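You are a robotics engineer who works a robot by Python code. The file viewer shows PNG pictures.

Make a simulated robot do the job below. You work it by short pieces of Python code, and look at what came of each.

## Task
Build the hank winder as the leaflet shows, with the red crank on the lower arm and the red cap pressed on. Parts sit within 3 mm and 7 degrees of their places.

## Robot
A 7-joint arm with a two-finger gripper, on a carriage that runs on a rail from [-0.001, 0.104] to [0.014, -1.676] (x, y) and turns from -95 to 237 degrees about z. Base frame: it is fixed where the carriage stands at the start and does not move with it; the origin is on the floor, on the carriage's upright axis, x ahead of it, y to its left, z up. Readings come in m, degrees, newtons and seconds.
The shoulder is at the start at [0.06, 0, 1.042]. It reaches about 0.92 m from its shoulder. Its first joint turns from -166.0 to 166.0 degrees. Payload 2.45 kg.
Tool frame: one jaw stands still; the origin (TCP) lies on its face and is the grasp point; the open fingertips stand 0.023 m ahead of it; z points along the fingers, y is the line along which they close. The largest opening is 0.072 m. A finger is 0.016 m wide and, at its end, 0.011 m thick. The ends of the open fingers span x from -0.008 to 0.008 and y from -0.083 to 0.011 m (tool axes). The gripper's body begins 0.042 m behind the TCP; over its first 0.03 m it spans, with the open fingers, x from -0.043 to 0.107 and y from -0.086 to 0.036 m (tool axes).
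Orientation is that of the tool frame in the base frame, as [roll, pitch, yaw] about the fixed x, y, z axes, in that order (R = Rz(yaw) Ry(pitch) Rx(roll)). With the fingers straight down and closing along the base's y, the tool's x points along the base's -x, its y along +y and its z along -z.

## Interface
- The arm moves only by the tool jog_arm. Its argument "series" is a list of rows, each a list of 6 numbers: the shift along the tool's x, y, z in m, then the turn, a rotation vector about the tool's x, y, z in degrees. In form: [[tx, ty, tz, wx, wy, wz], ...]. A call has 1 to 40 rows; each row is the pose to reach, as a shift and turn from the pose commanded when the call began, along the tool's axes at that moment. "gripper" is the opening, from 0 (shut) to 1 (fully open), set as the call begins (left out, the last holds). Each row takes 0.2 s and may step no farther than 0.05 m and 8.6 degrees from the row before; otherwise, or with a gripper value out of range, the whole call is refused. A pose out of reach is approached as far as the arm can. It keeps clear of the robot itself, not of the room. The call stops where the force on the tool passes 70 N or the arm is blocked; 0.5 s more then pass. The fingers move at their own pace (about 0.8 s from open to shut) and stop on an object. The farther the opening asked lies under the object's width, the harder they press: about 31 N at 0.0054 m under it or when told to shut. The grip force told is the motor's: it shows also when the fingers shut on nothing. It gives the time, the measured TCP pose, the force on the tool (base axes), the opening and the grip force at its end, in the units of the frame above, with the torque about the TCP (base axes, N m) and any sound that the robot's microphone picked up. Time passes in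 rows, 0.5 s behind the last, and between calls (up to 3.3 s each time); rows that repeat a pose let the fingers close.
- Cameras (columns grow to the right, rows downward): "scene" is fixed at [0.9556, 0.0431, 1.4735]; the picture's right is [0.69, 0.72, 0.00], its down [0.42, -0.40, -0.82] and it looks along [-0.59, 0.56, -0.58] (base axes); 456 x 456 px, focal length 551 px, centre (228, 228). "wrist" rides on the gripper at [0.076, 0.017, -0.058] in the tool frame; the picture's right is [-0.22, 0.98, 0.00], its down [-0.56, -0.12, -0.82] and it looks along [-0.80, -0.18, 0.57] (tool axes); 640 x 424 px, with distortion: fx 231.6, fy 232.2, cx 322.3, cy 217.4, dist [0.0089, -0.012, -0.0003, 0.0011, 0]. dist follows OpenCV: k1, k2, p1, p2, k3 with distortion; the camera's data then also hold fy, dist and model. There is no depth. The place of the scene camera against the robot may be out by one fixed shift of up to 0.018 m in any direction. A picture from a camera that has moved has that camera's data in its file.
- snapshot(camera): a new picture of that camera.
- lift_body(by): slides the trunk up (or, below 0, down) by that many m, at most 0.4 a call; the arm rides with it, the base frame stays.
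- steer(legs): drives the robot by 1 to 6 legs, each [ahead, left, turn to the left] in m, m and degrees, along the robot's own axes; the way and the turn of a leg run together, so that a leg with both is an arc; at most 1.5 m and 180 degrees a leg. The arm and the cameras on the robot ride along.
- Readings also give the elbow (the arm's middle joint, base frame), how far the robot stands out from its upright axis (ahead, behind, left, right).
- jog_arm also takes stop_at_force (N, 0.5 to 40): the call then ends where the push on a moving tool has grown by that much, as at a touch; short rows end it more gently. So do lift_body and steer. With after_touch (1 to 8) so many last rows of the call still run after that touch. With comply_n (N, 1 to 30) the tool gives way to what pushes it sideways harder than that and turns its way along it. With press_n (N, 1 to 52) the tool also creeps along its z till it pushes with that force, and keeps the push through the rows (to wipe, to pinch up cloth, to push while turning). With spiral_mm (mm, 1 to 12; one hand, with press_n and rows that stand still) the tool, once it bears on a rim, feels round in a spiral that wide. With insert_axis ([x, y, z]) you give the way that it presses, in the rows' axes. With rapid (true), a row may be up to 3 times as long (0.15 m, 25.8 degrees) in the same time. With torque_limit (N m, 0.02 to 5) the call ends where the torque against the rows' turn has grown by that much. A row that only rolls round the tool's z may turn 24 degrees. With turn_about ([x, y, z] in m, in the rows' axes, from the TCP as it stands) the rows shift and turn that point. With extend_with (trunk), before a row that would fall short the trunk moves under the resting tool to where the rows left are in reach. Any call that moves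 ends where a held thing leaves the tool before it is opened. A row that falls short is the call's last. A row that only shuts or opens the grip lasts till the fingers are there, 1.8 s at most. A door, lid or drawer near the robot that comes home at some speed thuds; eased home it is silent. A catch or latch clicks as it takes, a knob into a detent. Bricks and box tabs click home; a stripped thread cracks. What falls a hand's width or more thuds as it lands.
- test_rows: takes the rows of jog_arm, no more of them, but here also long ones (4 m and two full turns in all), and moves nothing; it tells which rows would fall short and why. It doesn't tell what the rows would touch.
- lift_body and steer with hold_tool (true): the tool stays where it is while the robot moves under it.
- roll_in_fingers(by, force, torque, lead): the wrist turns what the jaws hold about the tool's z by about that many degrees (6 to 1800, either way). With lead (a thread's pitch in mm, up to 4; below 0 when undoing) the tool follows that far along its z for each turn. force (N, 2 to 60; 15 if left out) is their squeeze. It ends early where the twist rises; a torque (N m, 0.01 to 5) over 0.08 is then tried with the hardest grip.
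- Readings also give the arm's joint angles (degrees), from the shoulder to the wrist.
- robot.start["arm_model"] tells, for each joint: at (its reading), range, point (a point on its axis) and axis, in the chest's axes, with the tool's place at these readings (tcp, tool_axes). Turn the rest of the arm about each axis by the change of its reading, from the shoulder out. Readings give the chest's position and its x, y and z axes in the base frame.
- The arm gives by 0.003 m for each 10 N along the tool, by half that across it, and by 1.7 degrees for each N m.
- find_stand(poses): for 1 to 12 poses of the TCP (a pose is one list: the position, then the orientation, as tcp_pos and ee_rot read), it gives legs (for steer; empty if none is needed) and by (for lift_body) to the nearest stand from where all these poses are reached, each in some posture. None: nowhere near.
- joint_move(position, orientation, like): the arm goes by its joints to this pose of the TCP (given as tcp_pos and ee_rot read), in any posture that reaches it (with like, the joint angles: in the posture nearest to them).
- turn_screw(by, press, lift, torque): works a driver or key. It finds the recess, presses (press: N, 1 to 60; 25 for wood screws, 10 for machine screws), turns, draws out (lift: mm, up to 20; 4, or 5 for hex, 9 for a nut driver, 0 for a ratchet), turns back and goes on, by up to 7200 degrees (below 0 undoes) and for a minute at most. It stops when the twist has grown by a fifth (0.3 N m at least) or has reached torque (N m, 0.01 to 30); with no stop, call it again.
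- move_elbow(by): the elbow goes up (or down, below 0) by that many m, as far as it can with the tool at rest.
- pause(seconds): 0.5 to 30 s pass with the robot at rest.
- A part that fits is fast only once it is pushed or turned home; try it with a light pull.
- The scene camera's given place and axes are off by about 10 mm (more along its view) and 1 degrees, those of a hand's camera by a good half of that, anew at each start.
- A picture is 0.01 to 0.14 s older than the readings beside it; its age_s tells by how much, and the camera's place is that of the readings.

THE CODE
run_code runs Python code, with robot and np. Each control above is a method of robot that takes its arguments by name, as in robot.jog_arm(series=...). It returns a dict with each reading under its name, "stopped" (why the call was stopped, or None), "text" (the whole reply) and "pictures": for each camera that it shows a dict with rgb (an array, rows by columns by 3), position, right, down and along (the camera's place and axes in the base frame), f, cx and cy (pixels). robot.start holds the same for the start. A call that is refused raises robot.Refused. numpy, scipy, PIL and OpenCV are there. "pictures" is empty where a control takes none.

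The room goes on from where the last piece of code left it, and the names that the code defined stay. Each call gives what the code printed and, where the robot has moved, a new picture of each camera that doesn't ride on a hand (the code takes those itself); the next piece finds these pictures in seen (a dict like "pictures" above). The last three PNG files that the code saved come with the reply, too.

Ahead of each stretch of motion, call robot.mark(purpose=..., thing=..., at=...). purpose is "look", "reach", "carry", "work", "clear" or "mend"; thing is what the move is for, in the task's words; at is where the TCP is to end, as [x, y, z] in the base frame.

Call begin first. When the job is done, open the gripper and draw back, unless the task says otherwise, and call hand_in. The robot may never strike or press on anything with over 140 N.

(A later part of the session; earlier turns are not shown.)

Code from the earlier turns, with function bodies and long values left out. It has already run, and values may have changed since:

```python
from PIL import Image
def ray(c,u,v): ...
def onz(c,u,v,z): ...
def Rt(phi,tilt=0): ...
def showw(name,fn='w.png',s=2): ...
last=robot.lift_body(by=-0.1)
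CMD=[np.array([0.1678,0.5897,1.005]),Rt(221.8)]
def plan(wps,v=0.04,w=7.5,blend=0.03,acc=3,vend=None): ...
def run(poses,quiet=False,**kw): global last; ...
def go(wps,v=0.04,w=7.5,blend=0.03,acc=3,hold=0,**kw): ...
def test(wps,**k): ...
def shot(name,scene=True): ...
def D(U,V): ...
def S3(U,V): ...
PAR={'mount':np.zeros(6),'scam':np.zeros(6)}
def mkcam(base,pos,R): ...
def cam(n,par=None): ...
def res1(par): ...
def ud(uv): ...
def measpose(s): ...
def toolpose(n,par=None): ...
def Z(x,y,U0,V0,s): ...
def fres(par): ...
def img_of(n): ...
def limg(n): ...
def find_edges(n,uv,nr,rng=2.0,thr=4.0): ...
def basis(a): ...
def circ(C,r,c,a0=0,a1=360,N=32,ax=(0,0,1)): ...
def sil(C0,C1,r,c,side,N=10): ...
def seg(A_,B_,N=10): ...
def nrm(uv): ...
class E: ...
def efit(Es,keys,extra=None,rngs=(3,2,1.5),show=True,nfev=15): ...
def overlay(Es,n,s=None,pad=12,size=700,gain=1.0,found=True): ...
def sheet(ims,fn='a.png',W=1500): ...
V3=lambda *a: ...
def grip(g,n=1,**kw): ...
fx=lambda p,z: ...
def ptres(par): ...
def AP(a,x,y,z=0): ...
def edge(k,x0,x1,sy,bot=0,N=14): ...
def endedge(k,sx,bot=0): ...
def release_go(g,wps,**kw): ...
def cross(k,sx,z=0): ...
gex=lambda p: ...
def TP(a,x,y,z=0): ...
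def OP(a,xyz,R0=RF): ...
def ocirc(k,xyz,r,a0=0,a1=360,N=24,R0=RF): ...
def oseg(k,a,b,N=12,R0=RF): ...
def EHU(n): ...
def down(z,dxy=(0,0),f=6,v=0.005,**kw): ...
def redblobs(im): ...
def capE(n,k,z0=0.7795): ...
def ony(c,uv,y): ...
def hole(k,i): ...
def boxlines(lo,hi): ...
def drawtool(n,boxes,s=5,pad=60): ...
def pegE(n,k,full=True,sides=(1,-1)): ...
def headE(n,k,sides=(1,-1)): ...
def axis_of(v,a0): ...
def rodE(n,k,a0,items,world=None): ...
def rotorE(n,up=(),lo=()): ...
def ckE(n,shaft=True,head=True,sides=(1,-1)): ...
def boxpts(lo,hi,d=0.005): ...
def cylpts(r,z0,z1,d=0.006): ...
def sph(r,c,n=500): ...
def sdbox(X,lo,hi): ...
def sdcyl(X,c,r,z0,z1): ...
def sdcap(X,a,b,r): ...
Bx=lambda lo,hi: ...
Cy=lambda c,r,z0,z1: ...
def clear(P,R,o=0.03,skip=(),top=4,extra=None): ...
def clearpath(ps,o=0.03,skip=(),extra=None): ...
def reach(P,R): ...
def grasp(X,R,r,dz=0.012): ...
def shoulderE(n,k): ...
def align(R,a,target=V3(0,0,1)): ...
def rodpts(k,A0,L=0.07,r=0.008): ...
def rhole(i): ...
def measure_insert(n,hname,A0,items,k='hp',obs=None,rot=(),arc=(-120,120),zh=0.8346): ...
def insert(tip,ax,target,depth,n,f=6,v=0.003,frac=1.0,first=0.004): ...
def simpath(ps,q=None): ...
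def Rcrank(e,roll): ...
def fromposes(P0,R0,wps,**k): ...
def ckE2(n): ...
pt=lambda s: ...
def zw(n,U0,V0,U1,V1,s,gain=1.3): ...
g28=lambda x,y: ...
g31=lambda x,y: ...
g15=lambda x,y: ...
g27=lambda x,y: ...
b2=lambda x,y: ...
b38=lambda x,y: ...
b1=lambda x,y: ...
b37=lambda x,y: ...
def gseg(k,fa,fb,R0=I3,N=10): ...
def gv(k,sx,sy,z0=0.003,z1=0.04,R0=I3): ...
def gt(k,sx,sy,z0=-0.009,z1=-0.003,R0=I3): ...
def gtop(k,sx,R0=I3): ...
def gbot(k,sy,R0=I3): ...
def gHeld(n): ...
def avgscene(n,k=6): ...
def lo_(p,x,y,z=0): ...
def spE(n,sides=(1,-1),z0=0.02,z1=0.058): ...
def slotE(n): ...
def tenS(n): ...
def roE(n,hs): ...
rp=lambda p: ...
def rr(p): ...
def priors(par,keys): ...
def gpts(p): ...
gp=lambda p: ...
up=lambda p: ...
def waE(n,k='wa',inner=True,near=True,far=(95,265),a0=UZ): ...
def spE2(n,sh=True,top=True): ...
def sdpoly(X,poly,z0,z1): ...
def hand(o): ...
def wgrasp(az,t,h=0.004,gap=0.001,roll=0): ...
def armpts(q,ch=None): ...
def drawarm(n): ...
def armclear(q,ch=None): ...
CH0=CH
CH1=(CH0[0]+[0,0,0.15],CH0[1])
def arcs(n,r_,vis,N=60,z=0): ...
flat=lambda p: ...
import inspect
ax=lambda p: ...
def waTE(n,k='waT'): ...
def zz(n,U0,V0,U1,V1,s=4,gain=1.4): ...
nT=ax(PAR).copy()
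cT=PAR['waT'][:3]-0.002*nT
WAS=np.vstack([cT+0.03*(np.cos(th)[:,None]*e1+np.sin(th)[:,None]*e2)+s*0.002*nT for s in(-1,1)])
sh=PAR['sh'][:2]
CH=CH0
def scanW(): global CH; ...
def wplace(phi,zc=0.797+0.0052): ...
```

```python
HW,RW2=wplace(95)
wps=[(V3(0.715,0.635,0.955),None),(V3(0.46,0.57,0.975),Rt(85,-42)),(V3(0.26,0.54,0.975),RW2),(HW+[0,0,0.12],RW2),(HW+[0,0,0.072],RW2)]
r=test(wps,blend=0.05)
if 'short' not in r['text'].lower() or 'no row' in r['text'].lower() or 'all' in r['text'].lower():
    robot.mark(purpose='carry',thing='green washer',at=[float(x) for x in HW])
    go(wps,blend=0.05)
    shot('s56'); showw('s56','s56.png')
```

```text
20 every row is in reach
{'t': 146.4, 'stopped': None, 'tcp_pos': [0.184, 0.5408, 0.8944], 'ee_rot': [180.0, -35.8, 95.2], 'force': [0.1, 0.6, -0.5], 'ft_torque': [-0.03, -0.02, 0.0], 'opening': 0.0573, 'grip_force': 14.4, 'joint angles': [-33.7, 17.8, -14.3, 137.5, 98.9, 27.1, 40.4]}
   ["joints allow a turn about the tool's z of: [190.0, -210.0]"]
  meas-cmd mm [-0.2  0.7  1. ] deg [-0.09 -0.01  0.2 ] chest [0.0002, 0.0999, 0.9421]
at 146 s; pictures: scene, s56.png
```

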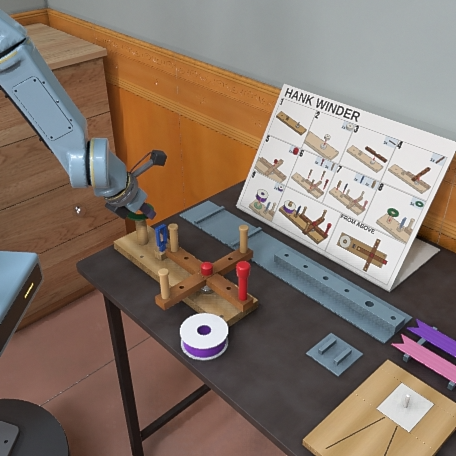

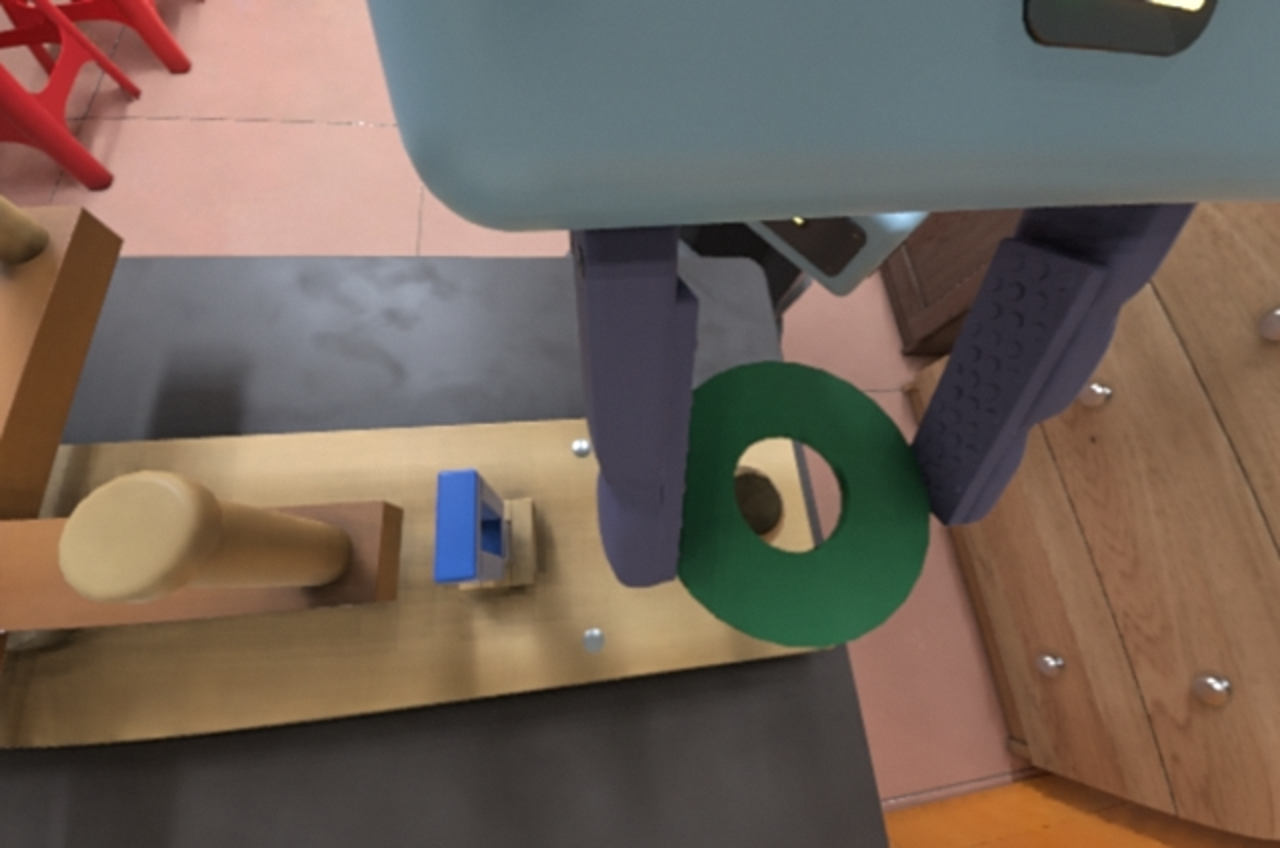

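```python
PAR['d_s56']=np.zeros(6)
Es=waTE('tool:s56'); efit(Es,['waT'],rngs=(4,3,2,1.5))
nT=ax(PAR).copy(); cT=PAR['waT'][:3]-0.002*nT; print(nT,cT)
P,R=toolpose('s56'); print('washer centre',P+R@cT, 'sh',PAR['sh'], PAR['spl'])
c=cam('s56')
for U,V in ((581,448),(593,640)): print(onz(c,D(U,V),0.797))
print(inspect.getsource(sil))
S3=lambda z:V3(sh[0],sh[1],z)
Es2=[E('s56',lambda p,c:circ(S3(0.855),0.008,c,0,360,24)),E('s56',lambda p,c:circ(S3(0.849),0.0115,c,0,360,36)),E('s56',lambda p,c:circ(S3(0.797),0.0115,c,0,360,24))]
Image.fromarray(np.hstack([overlay(Es2,'s56',s=10,gain=1.8,pad=20)])).save('o.png')
Image.fromarray(zz('s56',680,400,880,600,s=8,gain=1.8)).save('z.png')
```

```text
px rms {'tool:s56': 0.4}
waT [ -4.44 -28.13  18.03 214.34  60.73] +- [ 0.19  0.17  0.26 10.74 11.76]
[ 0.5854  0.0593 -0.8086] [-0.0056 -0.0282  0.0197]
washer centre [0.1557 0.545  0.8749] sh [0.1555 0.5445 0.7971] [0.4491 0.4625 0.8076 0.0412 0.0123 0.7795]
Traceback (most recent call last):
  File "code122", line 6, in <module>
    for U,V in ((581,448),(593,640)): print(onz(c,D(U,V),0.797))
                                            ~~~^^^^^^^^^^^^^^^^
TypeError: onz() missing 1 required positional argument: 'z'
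at 146 s; pictures: none, as the robot has not moved
```

```python
for U,V in ((581,448),(593,640)): print(onz(c,*D(U,V),0.797))
S3=lambda z:V3(sh[0],sh[1],z)
Es2=[E('s56',lambda p,c:circ(S3(0.855),0.008,c,0,360,24)),E('s56',lambda p,c:circ(S3(0.849),0.0115,c,0,360,36))]
Image.fromarray(np.hstack([overlay(Es2,'s56',s=10,gain=1.8,pad=20)])[...] if False else np.ascontiguousarray(overlay(Es2,'s56',s=10,gain=1.8,pad=20))).save('o.png')
Image.fromarray(zz('s56',680,400,880,600,s=8,gain=1.8)).save('z.png')
```

```text
[0.1965 0.5123 0.797 ]
[0.1957 0.5786 0.797 ]
at 146 s; pictures: o.png, z.png
```

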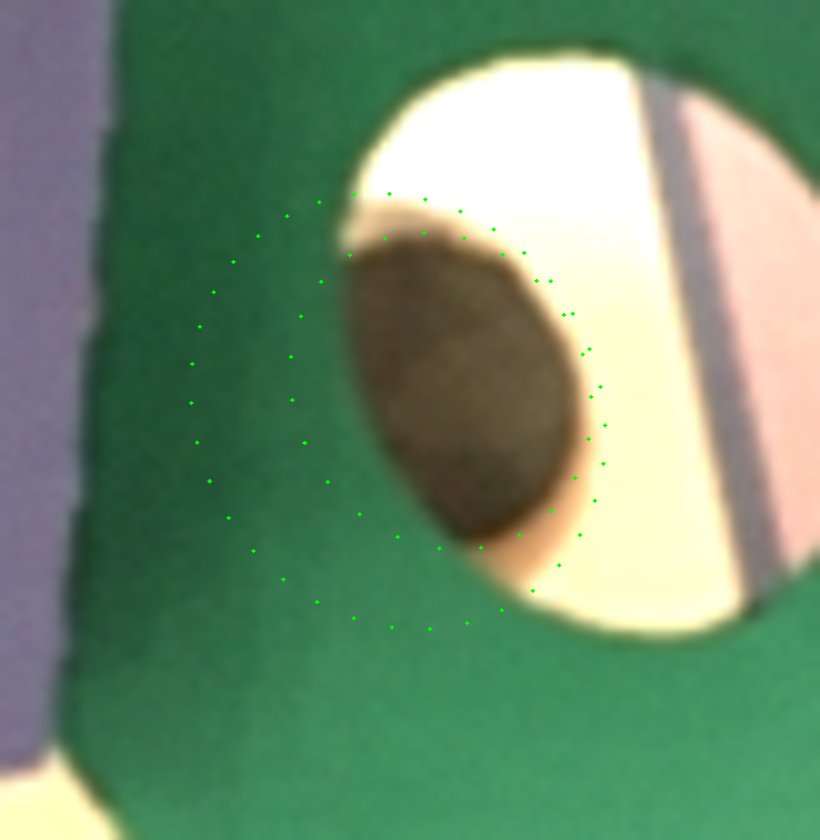

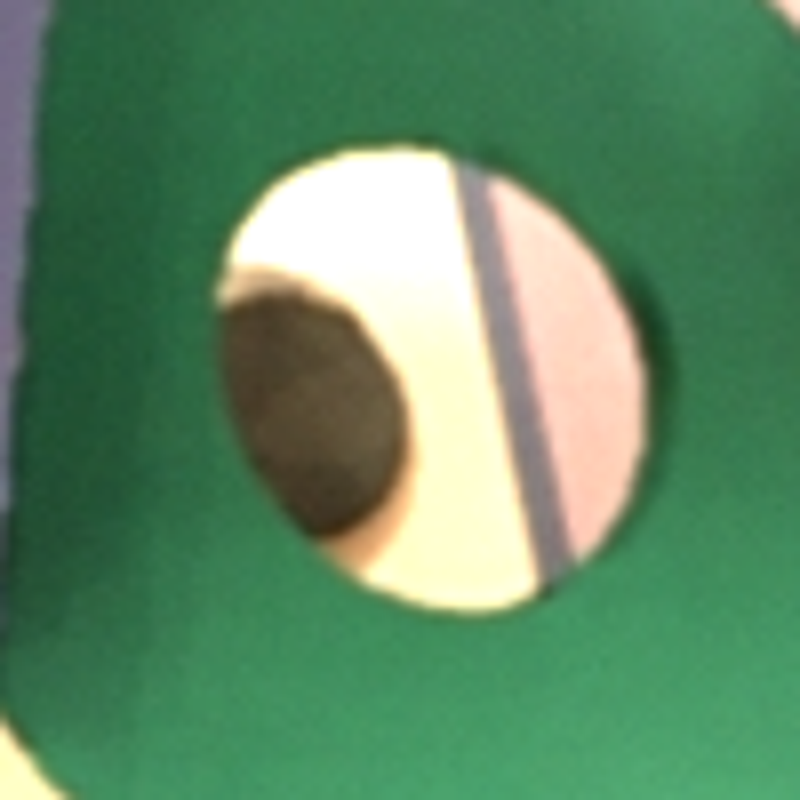

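```python
down(HW[2]-0.0005,dxy=(0.0003,-0.0003),f=4,v=0.005)
shot('s57'); PAR['d_s57']=np.zeros(6); showw('s57','s57.png')
print(last['text'][:400])
```

```text
{'t': 149.9, 'stopped': None, 'tcp_pos': [0.1846, 0.5398, 0.8213], 'ee_rot': [-180.0, -35.9, 95.1], 'force': [1.1, -0.2, 0.6], 'ft_torque': [-0.03, 0.03, 0.02], 'opening': 0.0573, 'grip_force': 14.6, 'joint angles': [-36.9, 30.1, -19.0, 139.9, 116.7, 39.3, 15.6]}
   ["joints allow a turn about the tool's z of: [200.0, -200.0]"]
  meas-cmd mm [ 0.1 -0.   0.4] deg [0.01 0.   0.1 ] chest [0.0001, 0.0998, 0.9421]
t: 149.9
tcp_pos: [0.1846, 0.5398, 0.8213]
ee_rot: [-180.0, -35.9, 95.1]
force: [1.1, -0.2, 0.6]
ft_torque: [-0.03, 0.03, 0.02]
opening: 0.0573
grip_force: 14.6
joint angles: [-36.9, 30.1, -19.0, 139.9, 116.7, 39.3, 15.6]
elbow: [0.1029, 0.3685, 1.2739]
joints allow a turn about the tool's z of: [200.0, -200.0]
trunk travel left (down, up): [-0.426, 0.164]
robot x, y, heading: [0.0036, 0.1024, 42.
at 150 s; pictures: scene, s57.png
```

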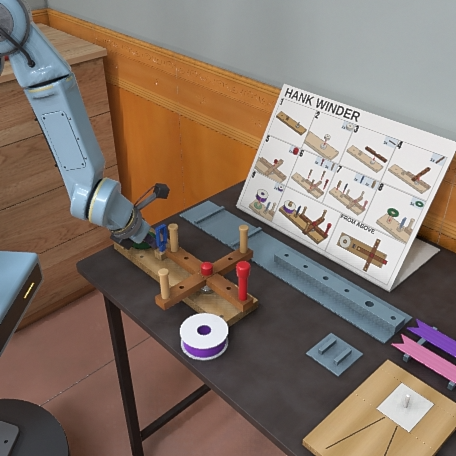

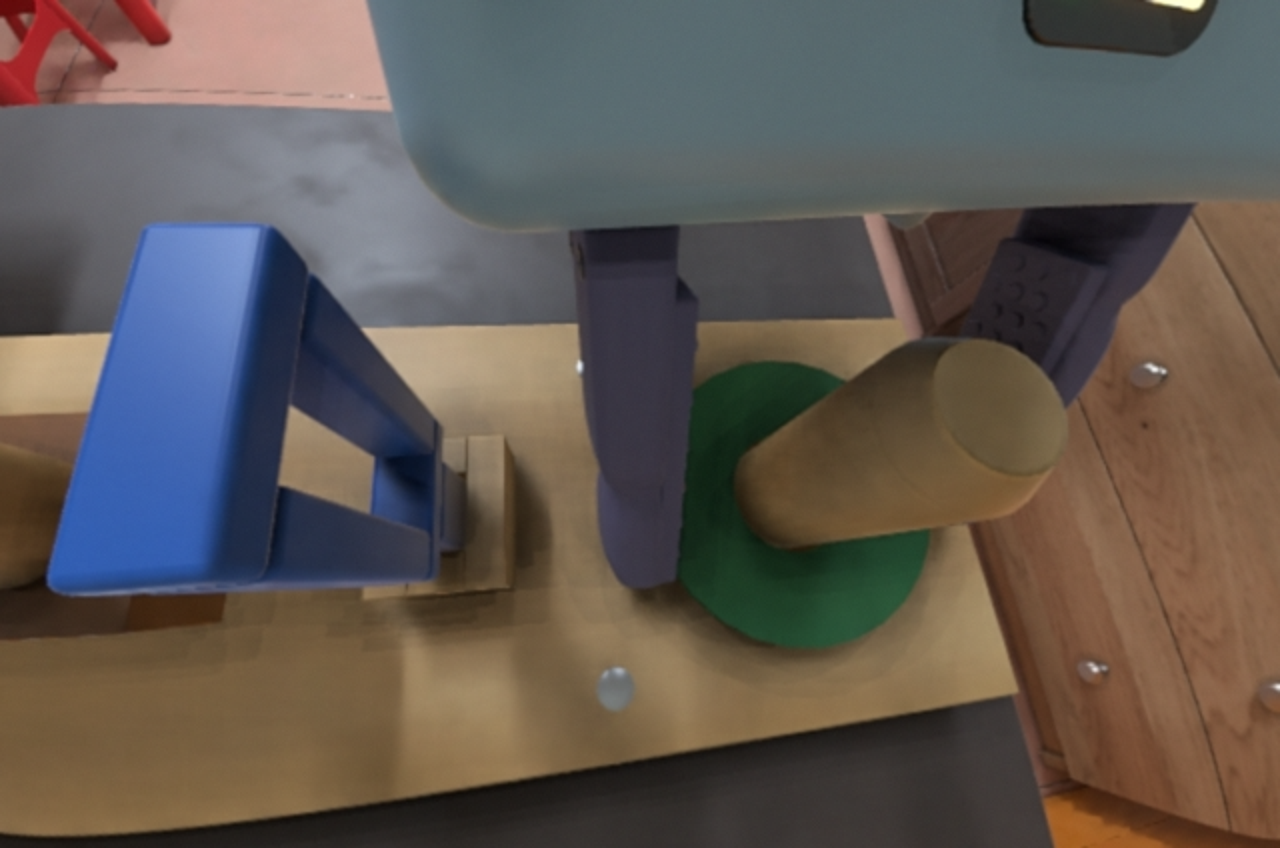

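```python
PAR['spT']=np.array([sh[0],sh[1],0.855,0.008,0.0115,0.006])
def spinE(n,side=True):
    T=lambda p,dz=0:p['spT'][:3]-[0,0,dz]
    o=[E(n,lambda p,c:circ(T(p),p['spT'][3],c,0,360,28),thr=2)]
    if side: o+=[E(n,lambda p,c,s=s:sil(T(p,0.009),T(p,0.042),p['spT'][4],c,s,14)) for s in(-1,1)]
    return o
Es=spinE('s57')
x0=PAR['spT'].copy()
efit(Es,['spT'],extra=lambda p:np.r_[(p['spT'][4]-0.0115)/0.0001,(p['spT'][5]-0.006)/0.0001,(p['spT'][2]-0.855)/0.002],rngs=(6,4,3,2))
Image.fromarray(np.ascontiguousarray(overlay(Es,'s57',gain=1.5))).save('o.png')
# way to the spool
def sgrasp(C,phi,depth=0.008,off=0.0070):
    R=Rt(phi,0); ct=V3(0,off,0.023-depth)
    return C-R@ct,R,ct
SC=PAR['spl'][:3].copy()
up=[(CMD[0]+[0.0025,0,0.0003],None),(CMD[0]+[0.0025,0,0.085],None)]
ps1=plan(up,v=0.025,blend=0.002,acc=3)
print(clearpath(ps1,0.066))
o1,q1=simpath(ps1)
for phi in (235,250,270):
    PS,RS,cS=sgrasp(SC,phi)
    wps=[(V3(0.22,0.52,0.955),Rt(120,-25)),(V3(0.38,0.45,0.96),Rt(phi-30,0)),(PS+[0,0,0.10],RS),(PS+[0,0,0.04],RS)]
    ps=fromposes(ps1[-1][0],ps1[-1][1],wps,blend=0.04)
    o,q=simpath(ps,q1); print(phi,len(ps),PS); print(o[::3]); print(o[-1])
    sv=list(CMD); CMD[0],CMD[1]=ps1[-1]; print(clearpath(ps,0.05)); CMD[0],CMD[1]=sv
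    print(clear(PS,RS,0.043,skip=('spool',),top=6))
```

```text
px rms {'s57': 0.41}
spT [157.18 544.6  855.54   7.97  11.5    6.  ] +- [0.43 0.12 0.38 0.08 0.1  0.1 ]
[((3.1, 0), ('fix', 'board')), ((3.1, 0), ('mov', 'board')), ((6.2, 0), ('fix', 'block')), ((9.4, 0), ('body', 'guide')), ((14.1, 0), ('body', 'spindle')), ((17.1, 0), ('fix', 'guide'))]
235 23 [0.4548 0.4585 0.8226]
[[-31.  15. -13. 136.  85.  26.  52.   0.]
 [-30.  14. -17. 126.  38.  43.  69.   0.]
 [-25.  16. -17. 119.  20.  55.  54.   0.]
 [-20.  18. -16. 114.   8.  61.  35.   0.]
 [-16.  20. -15. 110.  -2.  64.  16.   0.]
 [-12.  21. -13. 107. -10.  62.  -2.   0.]
 [ -4.  27.  -9. 101. -12.  61. -25.   0.]
 [  0.  34.  -5. 100. -10.  54. -35.   0.]]
[  0.  36.  -5. 100.  -9.  52. -34.   0.]
[((25.7, 0), ('fix', 'guide')), ((28.8, 22), ('motor', 'crankU')), ((30.3, 0), ('mov', 'spindle')), ((30.4, 22), ('cam', 'pegN')), ((31.6, 22), ('fix', 'spool')), ((35.2, 22), ('mov', 'spool'))]
[(20.1, 'fix', 'table'), (20.1, 'mov', 'table'), (27.6, 'cam', 'pegN'), (28.8, 'motor', 'crankU'), (29.8, 'fix', 'board'), (34.5, 'cam', 'upper')]
250 25 [0.4557 0.4601 0.8226]
[[-31.  15. -13. 136.  85.  26.  52.   0.]
 [-30.  14. -17. 126.  38.  43.  69.   0.]
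 [-25.  15. -17. 119.  22.  55.  53.   0.]
 [-20.  18. -15. 115.  11.  61.  34.   0.]
 [-16.  19. -13. 111.   1.  64.  15.   0.]
 [-12.  20. -12. 108.  -7.  64.  -3.   0.]
 [ -7.  22.  -9. 106. -12.  61. -23.   0.]
 [  1.  30.  -4.  98. -14.  61. -47.   0.]
 [  2.  36.  -3. 100. -11.  52. -48.   0.]]
[  2.  36.  -3. 100. -11.  52. -48.   0.]
[((25.7, 0), ('fix', 'guide')), ((26.8, 24), ('motor', 'crankU')), ((30.3, 0), ('mov', 'spindle')), ((31.6, 24), ('fix', 'spool')), ((35.3, 24), ('mov', 'spool')), ((36.3, 0), ('fix', 'spindle'))]
[(20.1, 'fix', 'table'), (20.1, 'mov', 'table'), (26.8, 'motor', 'crankU'), (29.7, 'fix', 'board'), (36.7, 'flange', 'crankU'), (39.2, 'motor', 'lower')]
270 28 [0.4561 0.4625 0.8226]
[[-31.  15. -13. 136.  85.  26.  52.   0.]
 [-30.  14. -17. 126.  39.  43.  69.   0.]
 [-25.  15. -17. 120.  23.  55.  53.   0.]
 [-20.  17. -14. 116.  13.  61.  33.   0.]
 [-16.  19. -12. 112.   4.  65.  14.   0.]
 [-12.  20. -10. 109.  -4.  66.  -4.   0.]
 [ -8.  20.  -8. 108. -10.  65. -22.   0.]
 [ -4.  22.  -5. 106. -14.  61. -41.   0.]
 [  3.  30.   0.  98. -17.  61. -65.   0.]
 [  4.  36.   1. 100. -14.  52. -65.   0.]]
[  4.  36.   1. 100. -14.  52. -65.   0.]
[((25.7, 0), ('fix', 'guide')), ((28.2, 27), ('motor', 'crankU')), ((30.3, 0), ('mov', 'spindle')), ((31.6, 27), ('fix', 'spool')), ((35.3, 27), ('mov', 'spool')), ((36.3, 0), ('fix', 'spindle'))]
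[(20.1, 'fix', 'table'), (20.1, 'mov', 'table'), (28.2, 'motor', 'crankU'), (30.6, 'fix', 'board'), (34.4, 'flange', 'crankU'), (40.4, 'motor', 'lower')]
at 150 s; pictures: o.png
```

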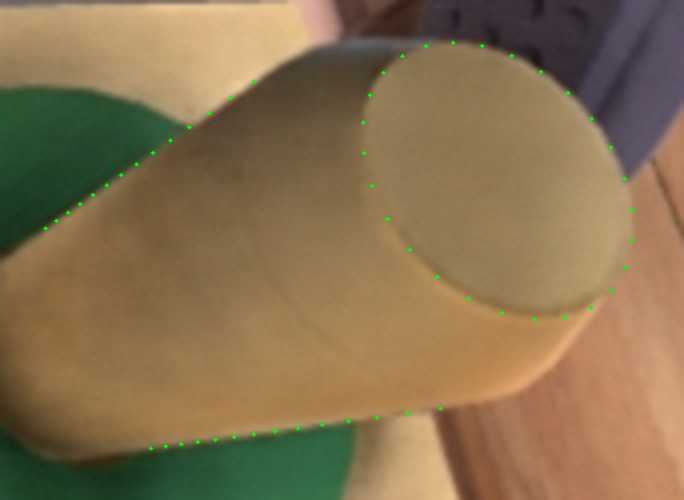

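```python
robot.mark(purpose='clear',thing='green washer',at=[float(x) for x in up[-1][0]])
P_=CMD[0].copy(); R_=CMD[1].copy()
rows=[(P_,R_),(P_+[0.001,0,0],R_),(P_+[0.0025,0,0.001],R_)]
rows+=fromposes(rows[-1][0],R_,[(P_+[0.0025,0,0.085],None)],v=0.025,acc=3)
run(rows,gripper=0.92)
shot('s58'); PAR['d_s58']=np.zeros(6)
PS,RS,cS=sgrasp(SC,245)
wps=[(V3(0.22,0.52,0.955),Rt(120,-25)),(V3(0.38,0.45,0.96),Rt(215,0)),(PS+[0,0,0.10],RS),(PS+[0,0,0.035],RS)]
r=test(wps,blend=0.04)
if last['stopped'] is None and 'every row is in reach' in r['text']:
    robot.mark(purpose='reach',thing='spool',at=[float(x) for x in PS])
    go(wps,blend=0.04,gripper=0.043/0.072)
    shot('s59'); PAR['d_s59']=np.zeros(6)
    showw('s59','s59.png')
showw('s58','s58.png')
```

```text
{'t': 152.3, 'stopped': None, 'tcp_pos': [0.1872, 0.5396, 0.906], 'ee_rot': [-179.9, -35.9, 95.1], 'force': [0.2, -0.4, -0.6], 'ft_torque': [0.01, 0.0, 0.04], 'opening': 0.0663, 'grip_force': 0.0, 'joint angles': [-32.5, 16.0, -13.5, 136.6, 92.8, 26.1, 46.8]}
   ["joints allow a turn about the tool's z of: [120.0, -220.0]"]
  meas-cmd mm [ 0.2 -0.2  0.1] deg [-0.    0.08  0.16] chest [0.0002, 0.0998, 0.942]
25 every row is in reach
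{'t': 157.8, 'stopped': None, 'tcp_pos': [0.4551, 0.46, 0.8592], 'ee_rot': [-180.0, -0.1, -114.9], 'force': [-0.3, 0.5, -0.2], 'ft_torque': [0.0, -0.03, -0.01], 'opening': 0.0432, 'grip_force': 0.1, 'joint angles': [0.8, 36.0, -4.5, 100.4, -9.7, 51.1, -43.9]}
   ["joints allow a turn about the tool's z of: [330.0, -160.0]"]
  meas-cmd mm [-0.3  0.4  1.6] deg [-0.09  0.04  0.1 ] chest [0.0, 0.0997, 0.9423]
at 158 s; pictures: scene, s59.png, s58.png
```

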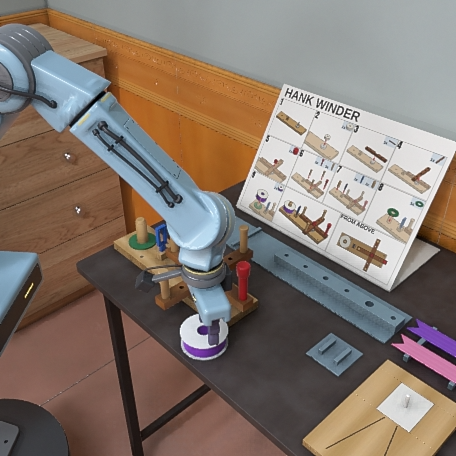

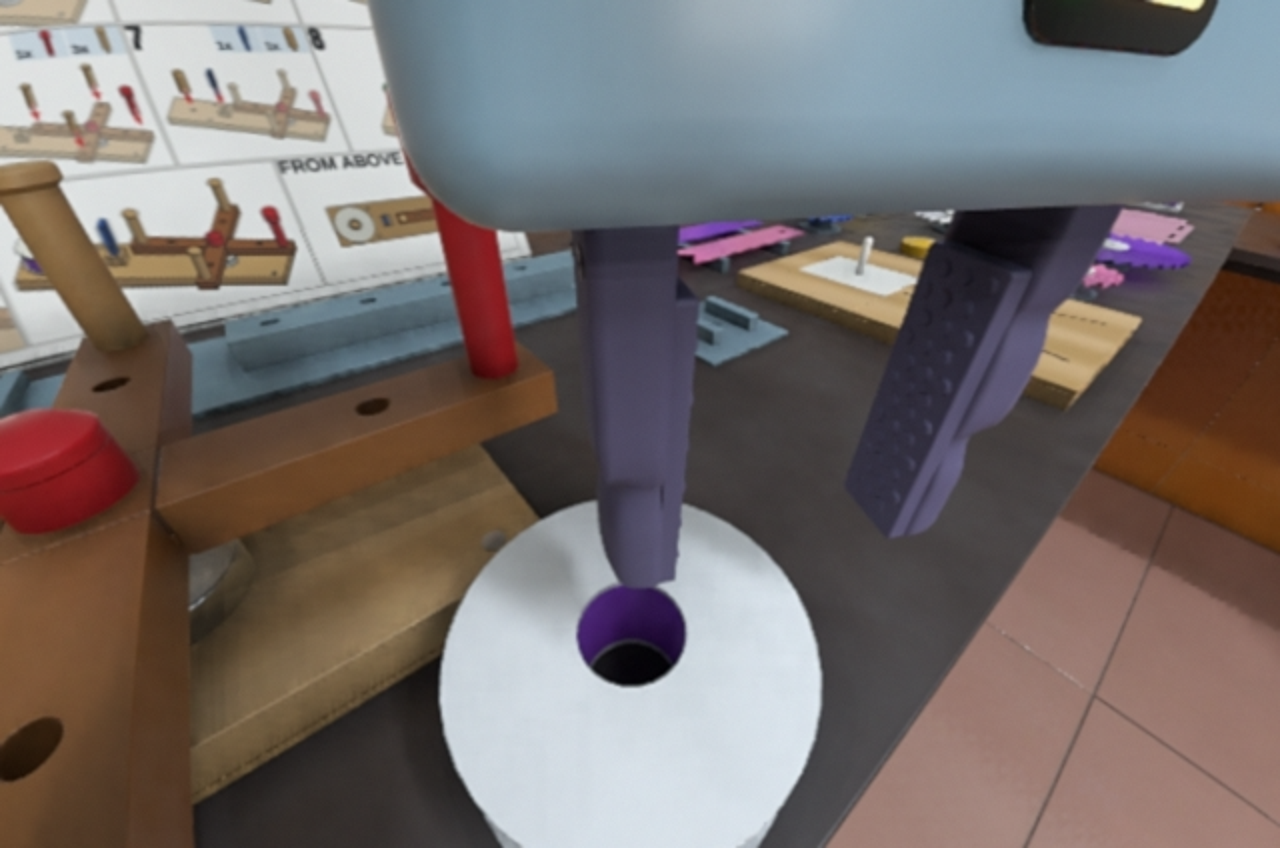

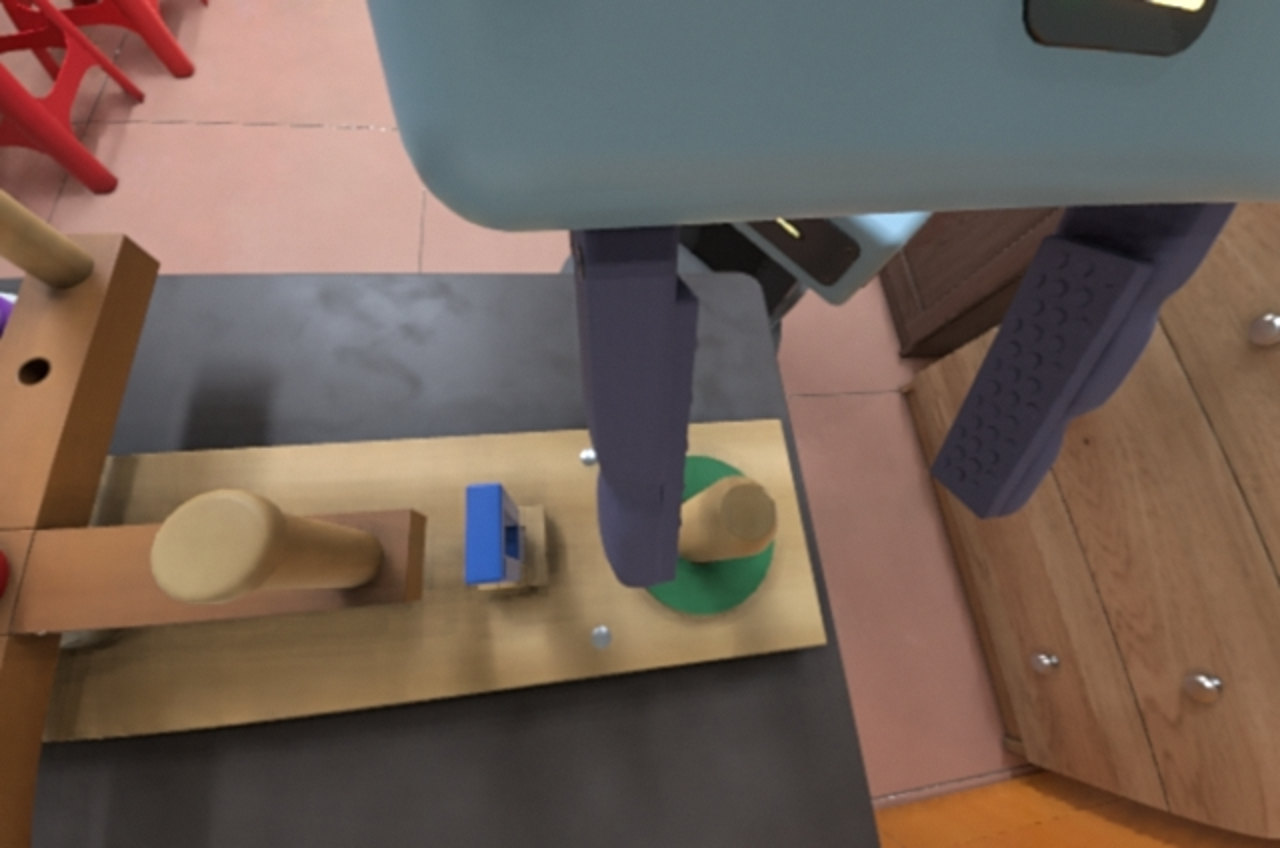

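```python
PAR['sp2']=np.array([*SC,0.0412,0.0123,0.028])
def spoolE(n,k='sp2',bottom=True):
    o=[E(n,lambda p,c:circ(p[k][:3],p[k][3],c,-160,-45,20)),E(n,lambda p,c:circ(p[k][:3],p[k][3],c,45,160,20)),
       E(n,lambda p,c:circ(p[k][:3],p[k][4],c,-130,130,24))]
    if bottom: o+=[E(n,lambda p,c:circ(p[k][:3]-[0,0,p[k][5]],p[k][4],c,140,220,8),thr=2)]
    return o
Es=spoolE('s59')
efit(Es,['sp2'],extra=lambda p:np.r_[(p['sp2'][3]-0.0412)/0.0002],rngs=(5,3,2,1.5))
Image.fromarray(np.ascontiguousarray(overlay(Es,'s59',gain=1.0))).save('o.png')
P,R=toolpose('s59'); print('in tool',R.T@(PAR['sp2'][:3]-P))
# washer check
PAR['wa3']=np.array([0.1565,0.5445,0.801,0,0])
Ew=[E('s58',lambda p,c:circ(p['wa3'][:3],0.0299,c,a0,a1,10)) for a0,a1 in((-130,-70),(50,130))]
Image.fromarray(np.ascontiguousarray(overlay(Ew+spinE('s58'),'s58',gain=1.3))).save('o2.png')
```

```text
px rms {'s59': 0.2}
sp2 [448.67 462.52 809.73  41.2   12.46  29.32] +- [0.18 0.24 0.51 0.2  0.1  0.36]
in tool [0.0002 0.0075 0.0497]
at 158 s; pictures: o.png, o2.png
```

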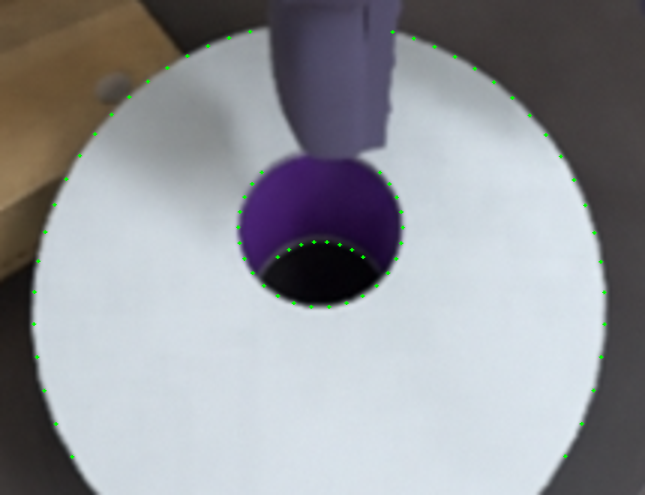

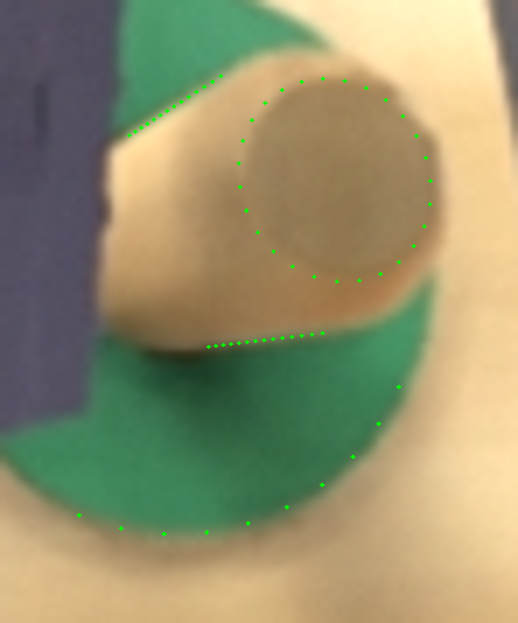

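```python
dy=0.0007*CMD[1][:,1]
down(CMD[0][2]-0.0347,dxy=(dy[0],dy[1]),f=4,v=0.005)
shot('s60'); PAR['d_s60']=np.zeros(6); showw('s60','s60.png')
PAR['spT2']=np.array([0.0002,0.0068,0.015,0,0])
def spoolT(n,k='spT2'):
    axs=lambda p:axis_of(p[k],V3(0,0,-1))
    def cc(p,r,a0,a1,N):
        a=axs(p); u2=V3(0,1,0)-a*a[1]; u2/=np.linalg.norm(u2); u1=np.cross(u2,a); u1*=np.sign(u1[0])
        t=np.radians(np.linspace(a0,a1,N))
        return p[k][:3]+r*(np.cos(t)[:,None]*u1+np.sin(t)[:,None]*u2)
    return [E(n,lambda p,c:cc(p,0.0412,35,150,24)),E(n,lambda p,c:cc(p,0.0412,-75,-35,10)),E(n,lambda p,c:cc(p,0.0412,-150,-110,10)),E(n,lambda p,c:cc(p,0.01246,-60,110,16))]
Es=spoolT('tool:s60'); efit(Es,['spT2'],rngs=(5,3,2,1.5))
Image.fromarray(np.ascontiguousarray(overlay(Es,'tool:s60',gain=1.0))).save('o.png')
```

```text
{'t': 159.5, 'stopped': None, 'tcp_pos': [0.4539, 0.4597, 0.824], 'ee_rot': [-180.0, -0.2, -114.9], 'force': [0.1, 0.3, 0.4], 'ft_torque': [0.02, 0.01, 0.02], 'opening': 0.0432, 'grip_force': 0.1, 'joint angles': [1.0, 39.3, -4.0, 101.6, -8.0, 45.8, -42.4]}
   ["joints allow a turn about the tool's z of: [330.0, -170.0]"]
  meas-cmd mm [-0.9 -0.2  1.1] deg [-0.18  0.08  0.1 ] chest [0.0002, 0.0999, 0.9423]
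px rms {'tool:s60': 0.15}
spT2 [ 0.31  6.65 15.9  -3.01  0.92] +- [0.05 0.05 0.07 3.33 2.68]
at 160 s; pictures: scene, s60.png, o.png
```

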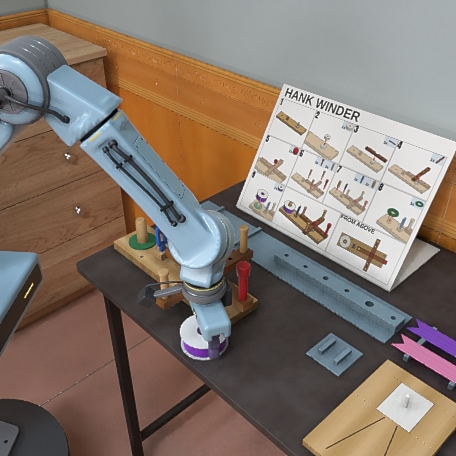

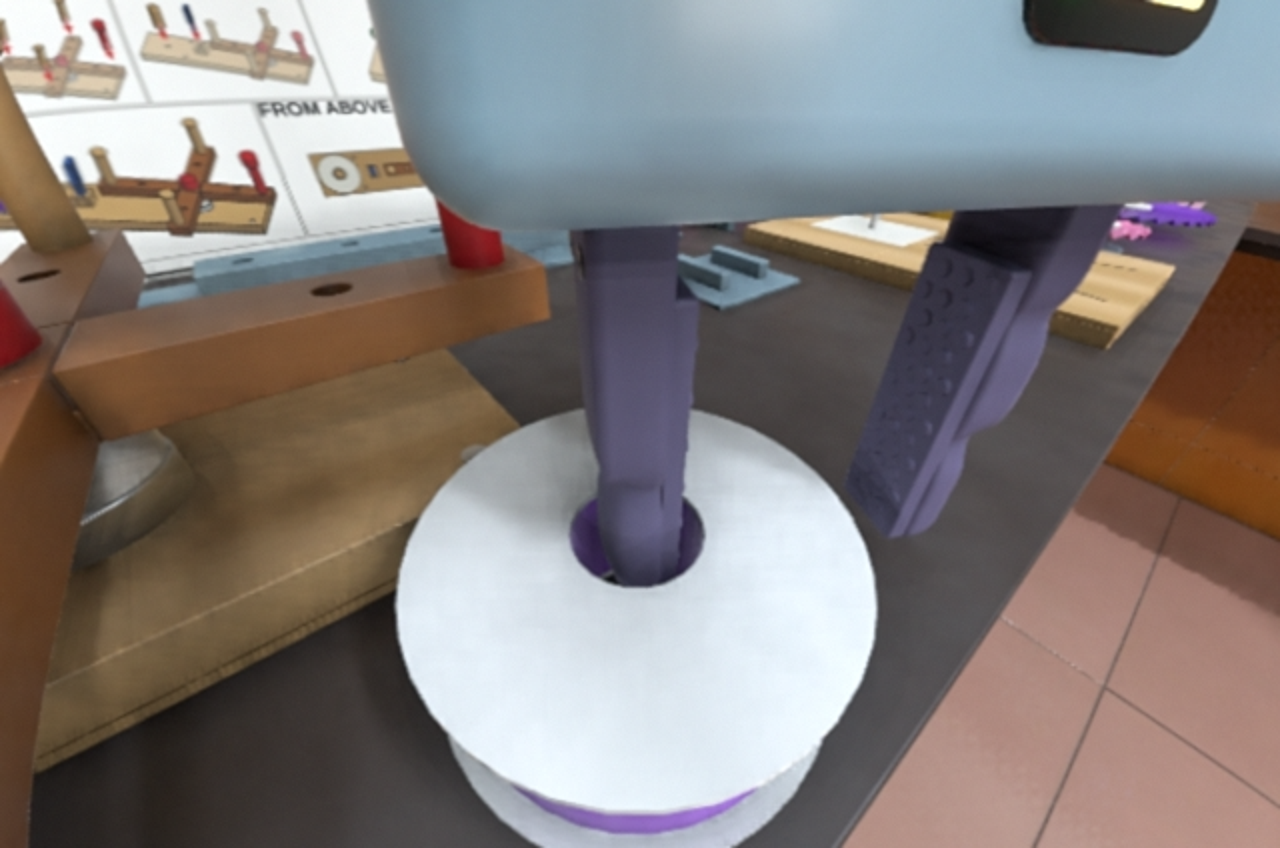

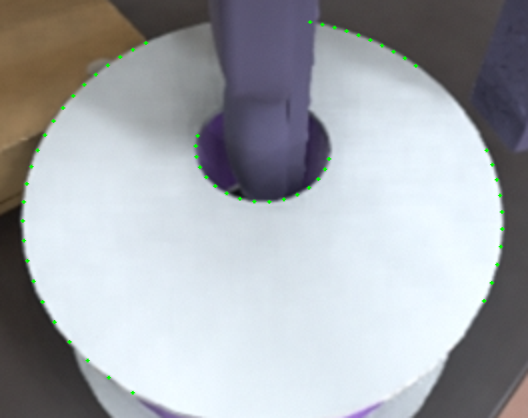

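```python
grip(0.33,2)
shot('s61'); PAR['d_s61']=np.zeros(6); showw('s61','s61.png')
PAR['spT2'][1]=0.0105
Es=spoolT('tool:s61'); efit(Es,['spT2'],rngs=(8,5,3,2,1.5))
Image.fromarray(np.ascontiguousarray(overlay(Es,'tool:s61',gain=1.0))).save('o.png')
print(axis_of(PAR['spT2'],V3(0,0,-1)))
```

```text
{'t': 160.7, 'stopped': None, 'tcp_pos': [0.4545, 0.4589, 0.8242], 'ee_rot': [-180.0, -0.5, -114.8], 'force': [0.1, -3.8, 1.7], 'ft_torque': [-0.03, 0.0, 0.08], 'opening': 0.0292, 'grip_force': 29.5, 'joint angles': [1.0, 39.3, -4.2, 101.6, -8.3, 46.0, -42.5]}
   ['mean force: [-0.06, -2.12, 0.4]', "joints allow a turn about the tool's z of: [330.0, -170.0]"]
  meas-cmd mm [-0.3 -1.   1.3] deg [-0.45  0.21  0.2 ] chest [0.0002, 0.0996, 0.9423]
px rms {'tool:s61': 0.18}
spT2 [ 0.06 10.74 15.27 -3.31 -1.79] +- [0.05 0.04 0.07 3.47 2.66]
[ 0.0033 -0.0018 -1.    ]
at 161 s; pictures: scene, s61.png, o.png
```

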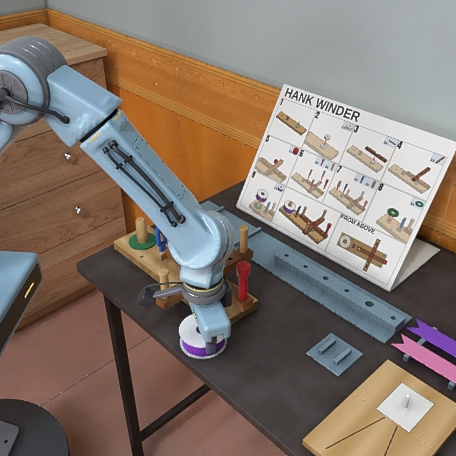

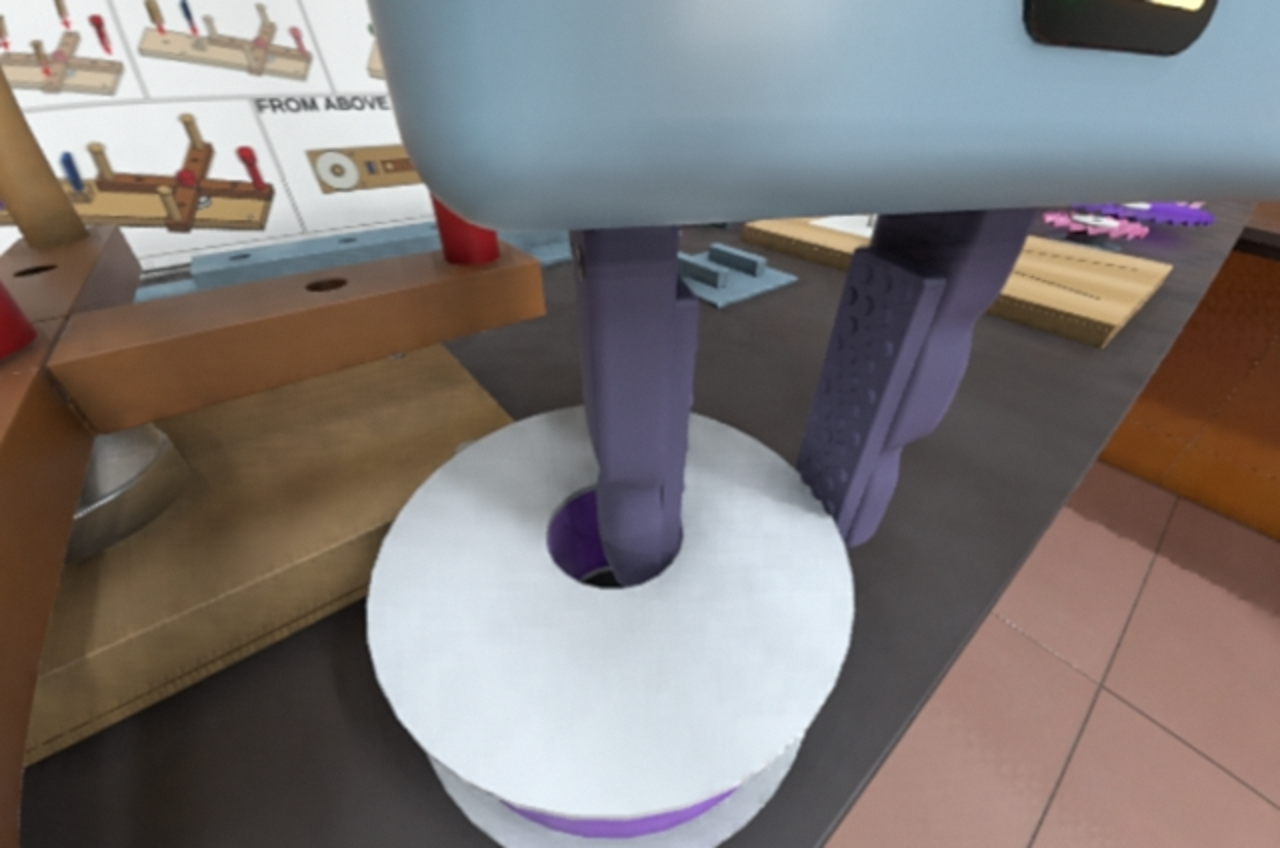

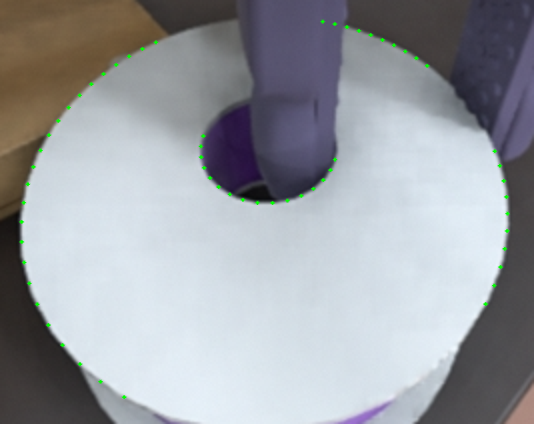

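```python
def ray2(c,u,v): return ray(c,u,v)
def tri2(rays):
    A=np.zeros((3,3));b=np.zeros(3)
    for o_,r_ in rays:
        r_=r_/np.linalg.norm(r_); M=np.eye(3)-np.outer(r_,r_); A+=M; b+=M@o_
    X=np.linalg.solve(A,b); return X,[round(float(np.linalg.norm(np.cross(X-o_,r_/np.linalg.norm(r_)))),4) for o_,r_ in rays]
print(tri2([ray(cam('s57'),*D(1093,672)),ray(cam('s56'),*D(1050,664)),ray(cam('s58'),*D(1045,662))]))
print(tri2([ray(cam('s57'),*D(1150,375)),ray(cam('s56'),*D(1095,395))]))
cSp=PAR['spT2'][:3].copy()
tt=np.linspace(0,2*np.pi,48,endpoint=False)
SPL=np.vstack([cSp+np.c_[r_*np.cos(tt),r_*np.sin(tt),np.full(48,z_)] for r_ in(0.0412,0.027) for z_ in(0,0.015,0.029)])
SP=V3(0.1562,0.5445,0.8552)
RP=Rt(205,0); HP=SP+[0,0,0.029+0.010]-RP@cSp; print(HP)
P_=CMD[0].copy()
wpsS=[(P_+[0.002,-0.004,0.006],None),(P_+[0.004,-0.012,0.05],None),(V3(0.44,0.45,0.965),Rt(240,0)),(V3(0.22,0.51,0.965),RP),(HP+[0,0,0.035],RP),(HP,RP)]
ps=plan(wpsS,blend=0.04,v=0.035); o,q=simpath(ps); print(len(ps)); print(o[::3],o[-1])
print(clearpath(ps,0.03,skip=('spool','held:table','held:board'),extra=SPL))
print(clear(HP-[0,0,0.029],RP,0.04,skip=('spool',),top=8,extra=SPL))
print([np.round(p[0],3).tolist() for p in ps[:6]])
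```

```text
(array([-0.619 ,  0.7745,  0.173 ]), [0.0028, 0.0015, 0.0021])
(array([-0.5807,  0.3725,  0.429 ]), [0.0006, 0.0006])
[0.1608 0.5348 0.9095]
16
[[  2.  38.  -4. 102.  -8.  47. -43.   0.]
 [  0.  29.  -6.  99. -13.  60. -44.   0.]
 [ -8.  22.  -8. 104. -14.  64. -28.   0.]
 [-21.  16.  -9. 113. -13.  60.   1.   0.]
 [-34.  15.  -8. 117. -12.  56.  26.   0.]
 [-37.  20.  -7. 120.  -9.  48.  33.   0.]] [-37.  20.  -7. 120.  -9.  48.  33.   0.]
[((18.0, 15), ('held', 'spindle')), ((21.5, 5), ('held', 'pegN')), ((23.4, 15), ('held', 'guide')), ((25.3, 0), ('fix', 'table')), ((25.3, 0), ('mov', 'table')), ((26.8, 11), ('held', 'pegL'))]
[(2.5, 'fix', 'spindle'), (14.8, 'held', 'spindle'), (23.4, 'held', 'guide'), (23.7, 'held', 'block'), (39.2, 'held', 'board'), (39.6, 'mov', 'spindle'), (48.1, 'mov', 'guide'), (52.5, 'motor', 'guide')]
[[0.457, 0.455, 0.833], [0.458, 0.451, 0.855], [0.456, 0.448, 0.888], [0.449, 0.449, 0.922], [0.438, 0.451, 0.95], [0.416, 0.457, 0.963]]
at 161 s; pictures: none, as the robot has not moved
```

```python
wpsS=[(P_+[0.002,-0.004,0.006],None),(P_+[0.004,-0.012,0.05],None),(V3(0.445,0.448,0.97),Rt(240,0)),(V3(0.21,0.515,0.97),RP),(HP+[0,0,0.035],RP),(HP,RP)]
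r=test(wpsS,blend=0.035,v=0.03,acc=4)
if 'every row is in reach' in r['text']:
    robot.mark(purpose='carry',thing='spool',at=[float(x) for x in HP-[0,0,0.029]])
    go(wpsS,blend=0.035,v=0.03,acc=4)
    shot('s62'); PAR['d_s62']=np.zeros(6); showw('s62','s62.png')
    Es=spoolT('tool:s62'); efit(Es,['spT2'],rngs=(8,5,3,2,1.5))
    Image.fromarray(np.ascontiguousarray(overlay(Es,'tool:s62',gain=1.0))).save('o.png')
    print(axis_of(PAR['spT2'],V3(0,0,-1)))
```

```text
20 every row is in reach
{'t': 165.2, 'stopped': None, 'tcp_pos': [0.1611, 0.5352, 0.9112], 'ee_rot': [-179.9, 0.1, -155.0], 'force': [0.5, -0.4, -0.5], 'ft_torque': [0.01, 0.01, -0.01], 'opening': 0.0292, 'grip_force': 29.3, 'joint angles': [-37.7, 19.6, -7.2, 119.8, -8.9, 47.4, 32.6]}
   ["joints allow a turn about the tool's z of: [270.0, -250.0]"]
  meas-cmd mm [0.3 0.4 1.7] deg [-0.05 -0.13 -0.  ] chest [-0.0014, 0.1, 0.9417]
px rms {'tool:s62': 0.19}
spT2 [ 0.06 10.79 15.3  -4.9  -0.1 ] +- [0.05 0.04 0.07 3.48 2.71]
[ 0.0049 -0.0001 -1.    ]
at 165 s; pictures: scene, s62.png, o.png
```

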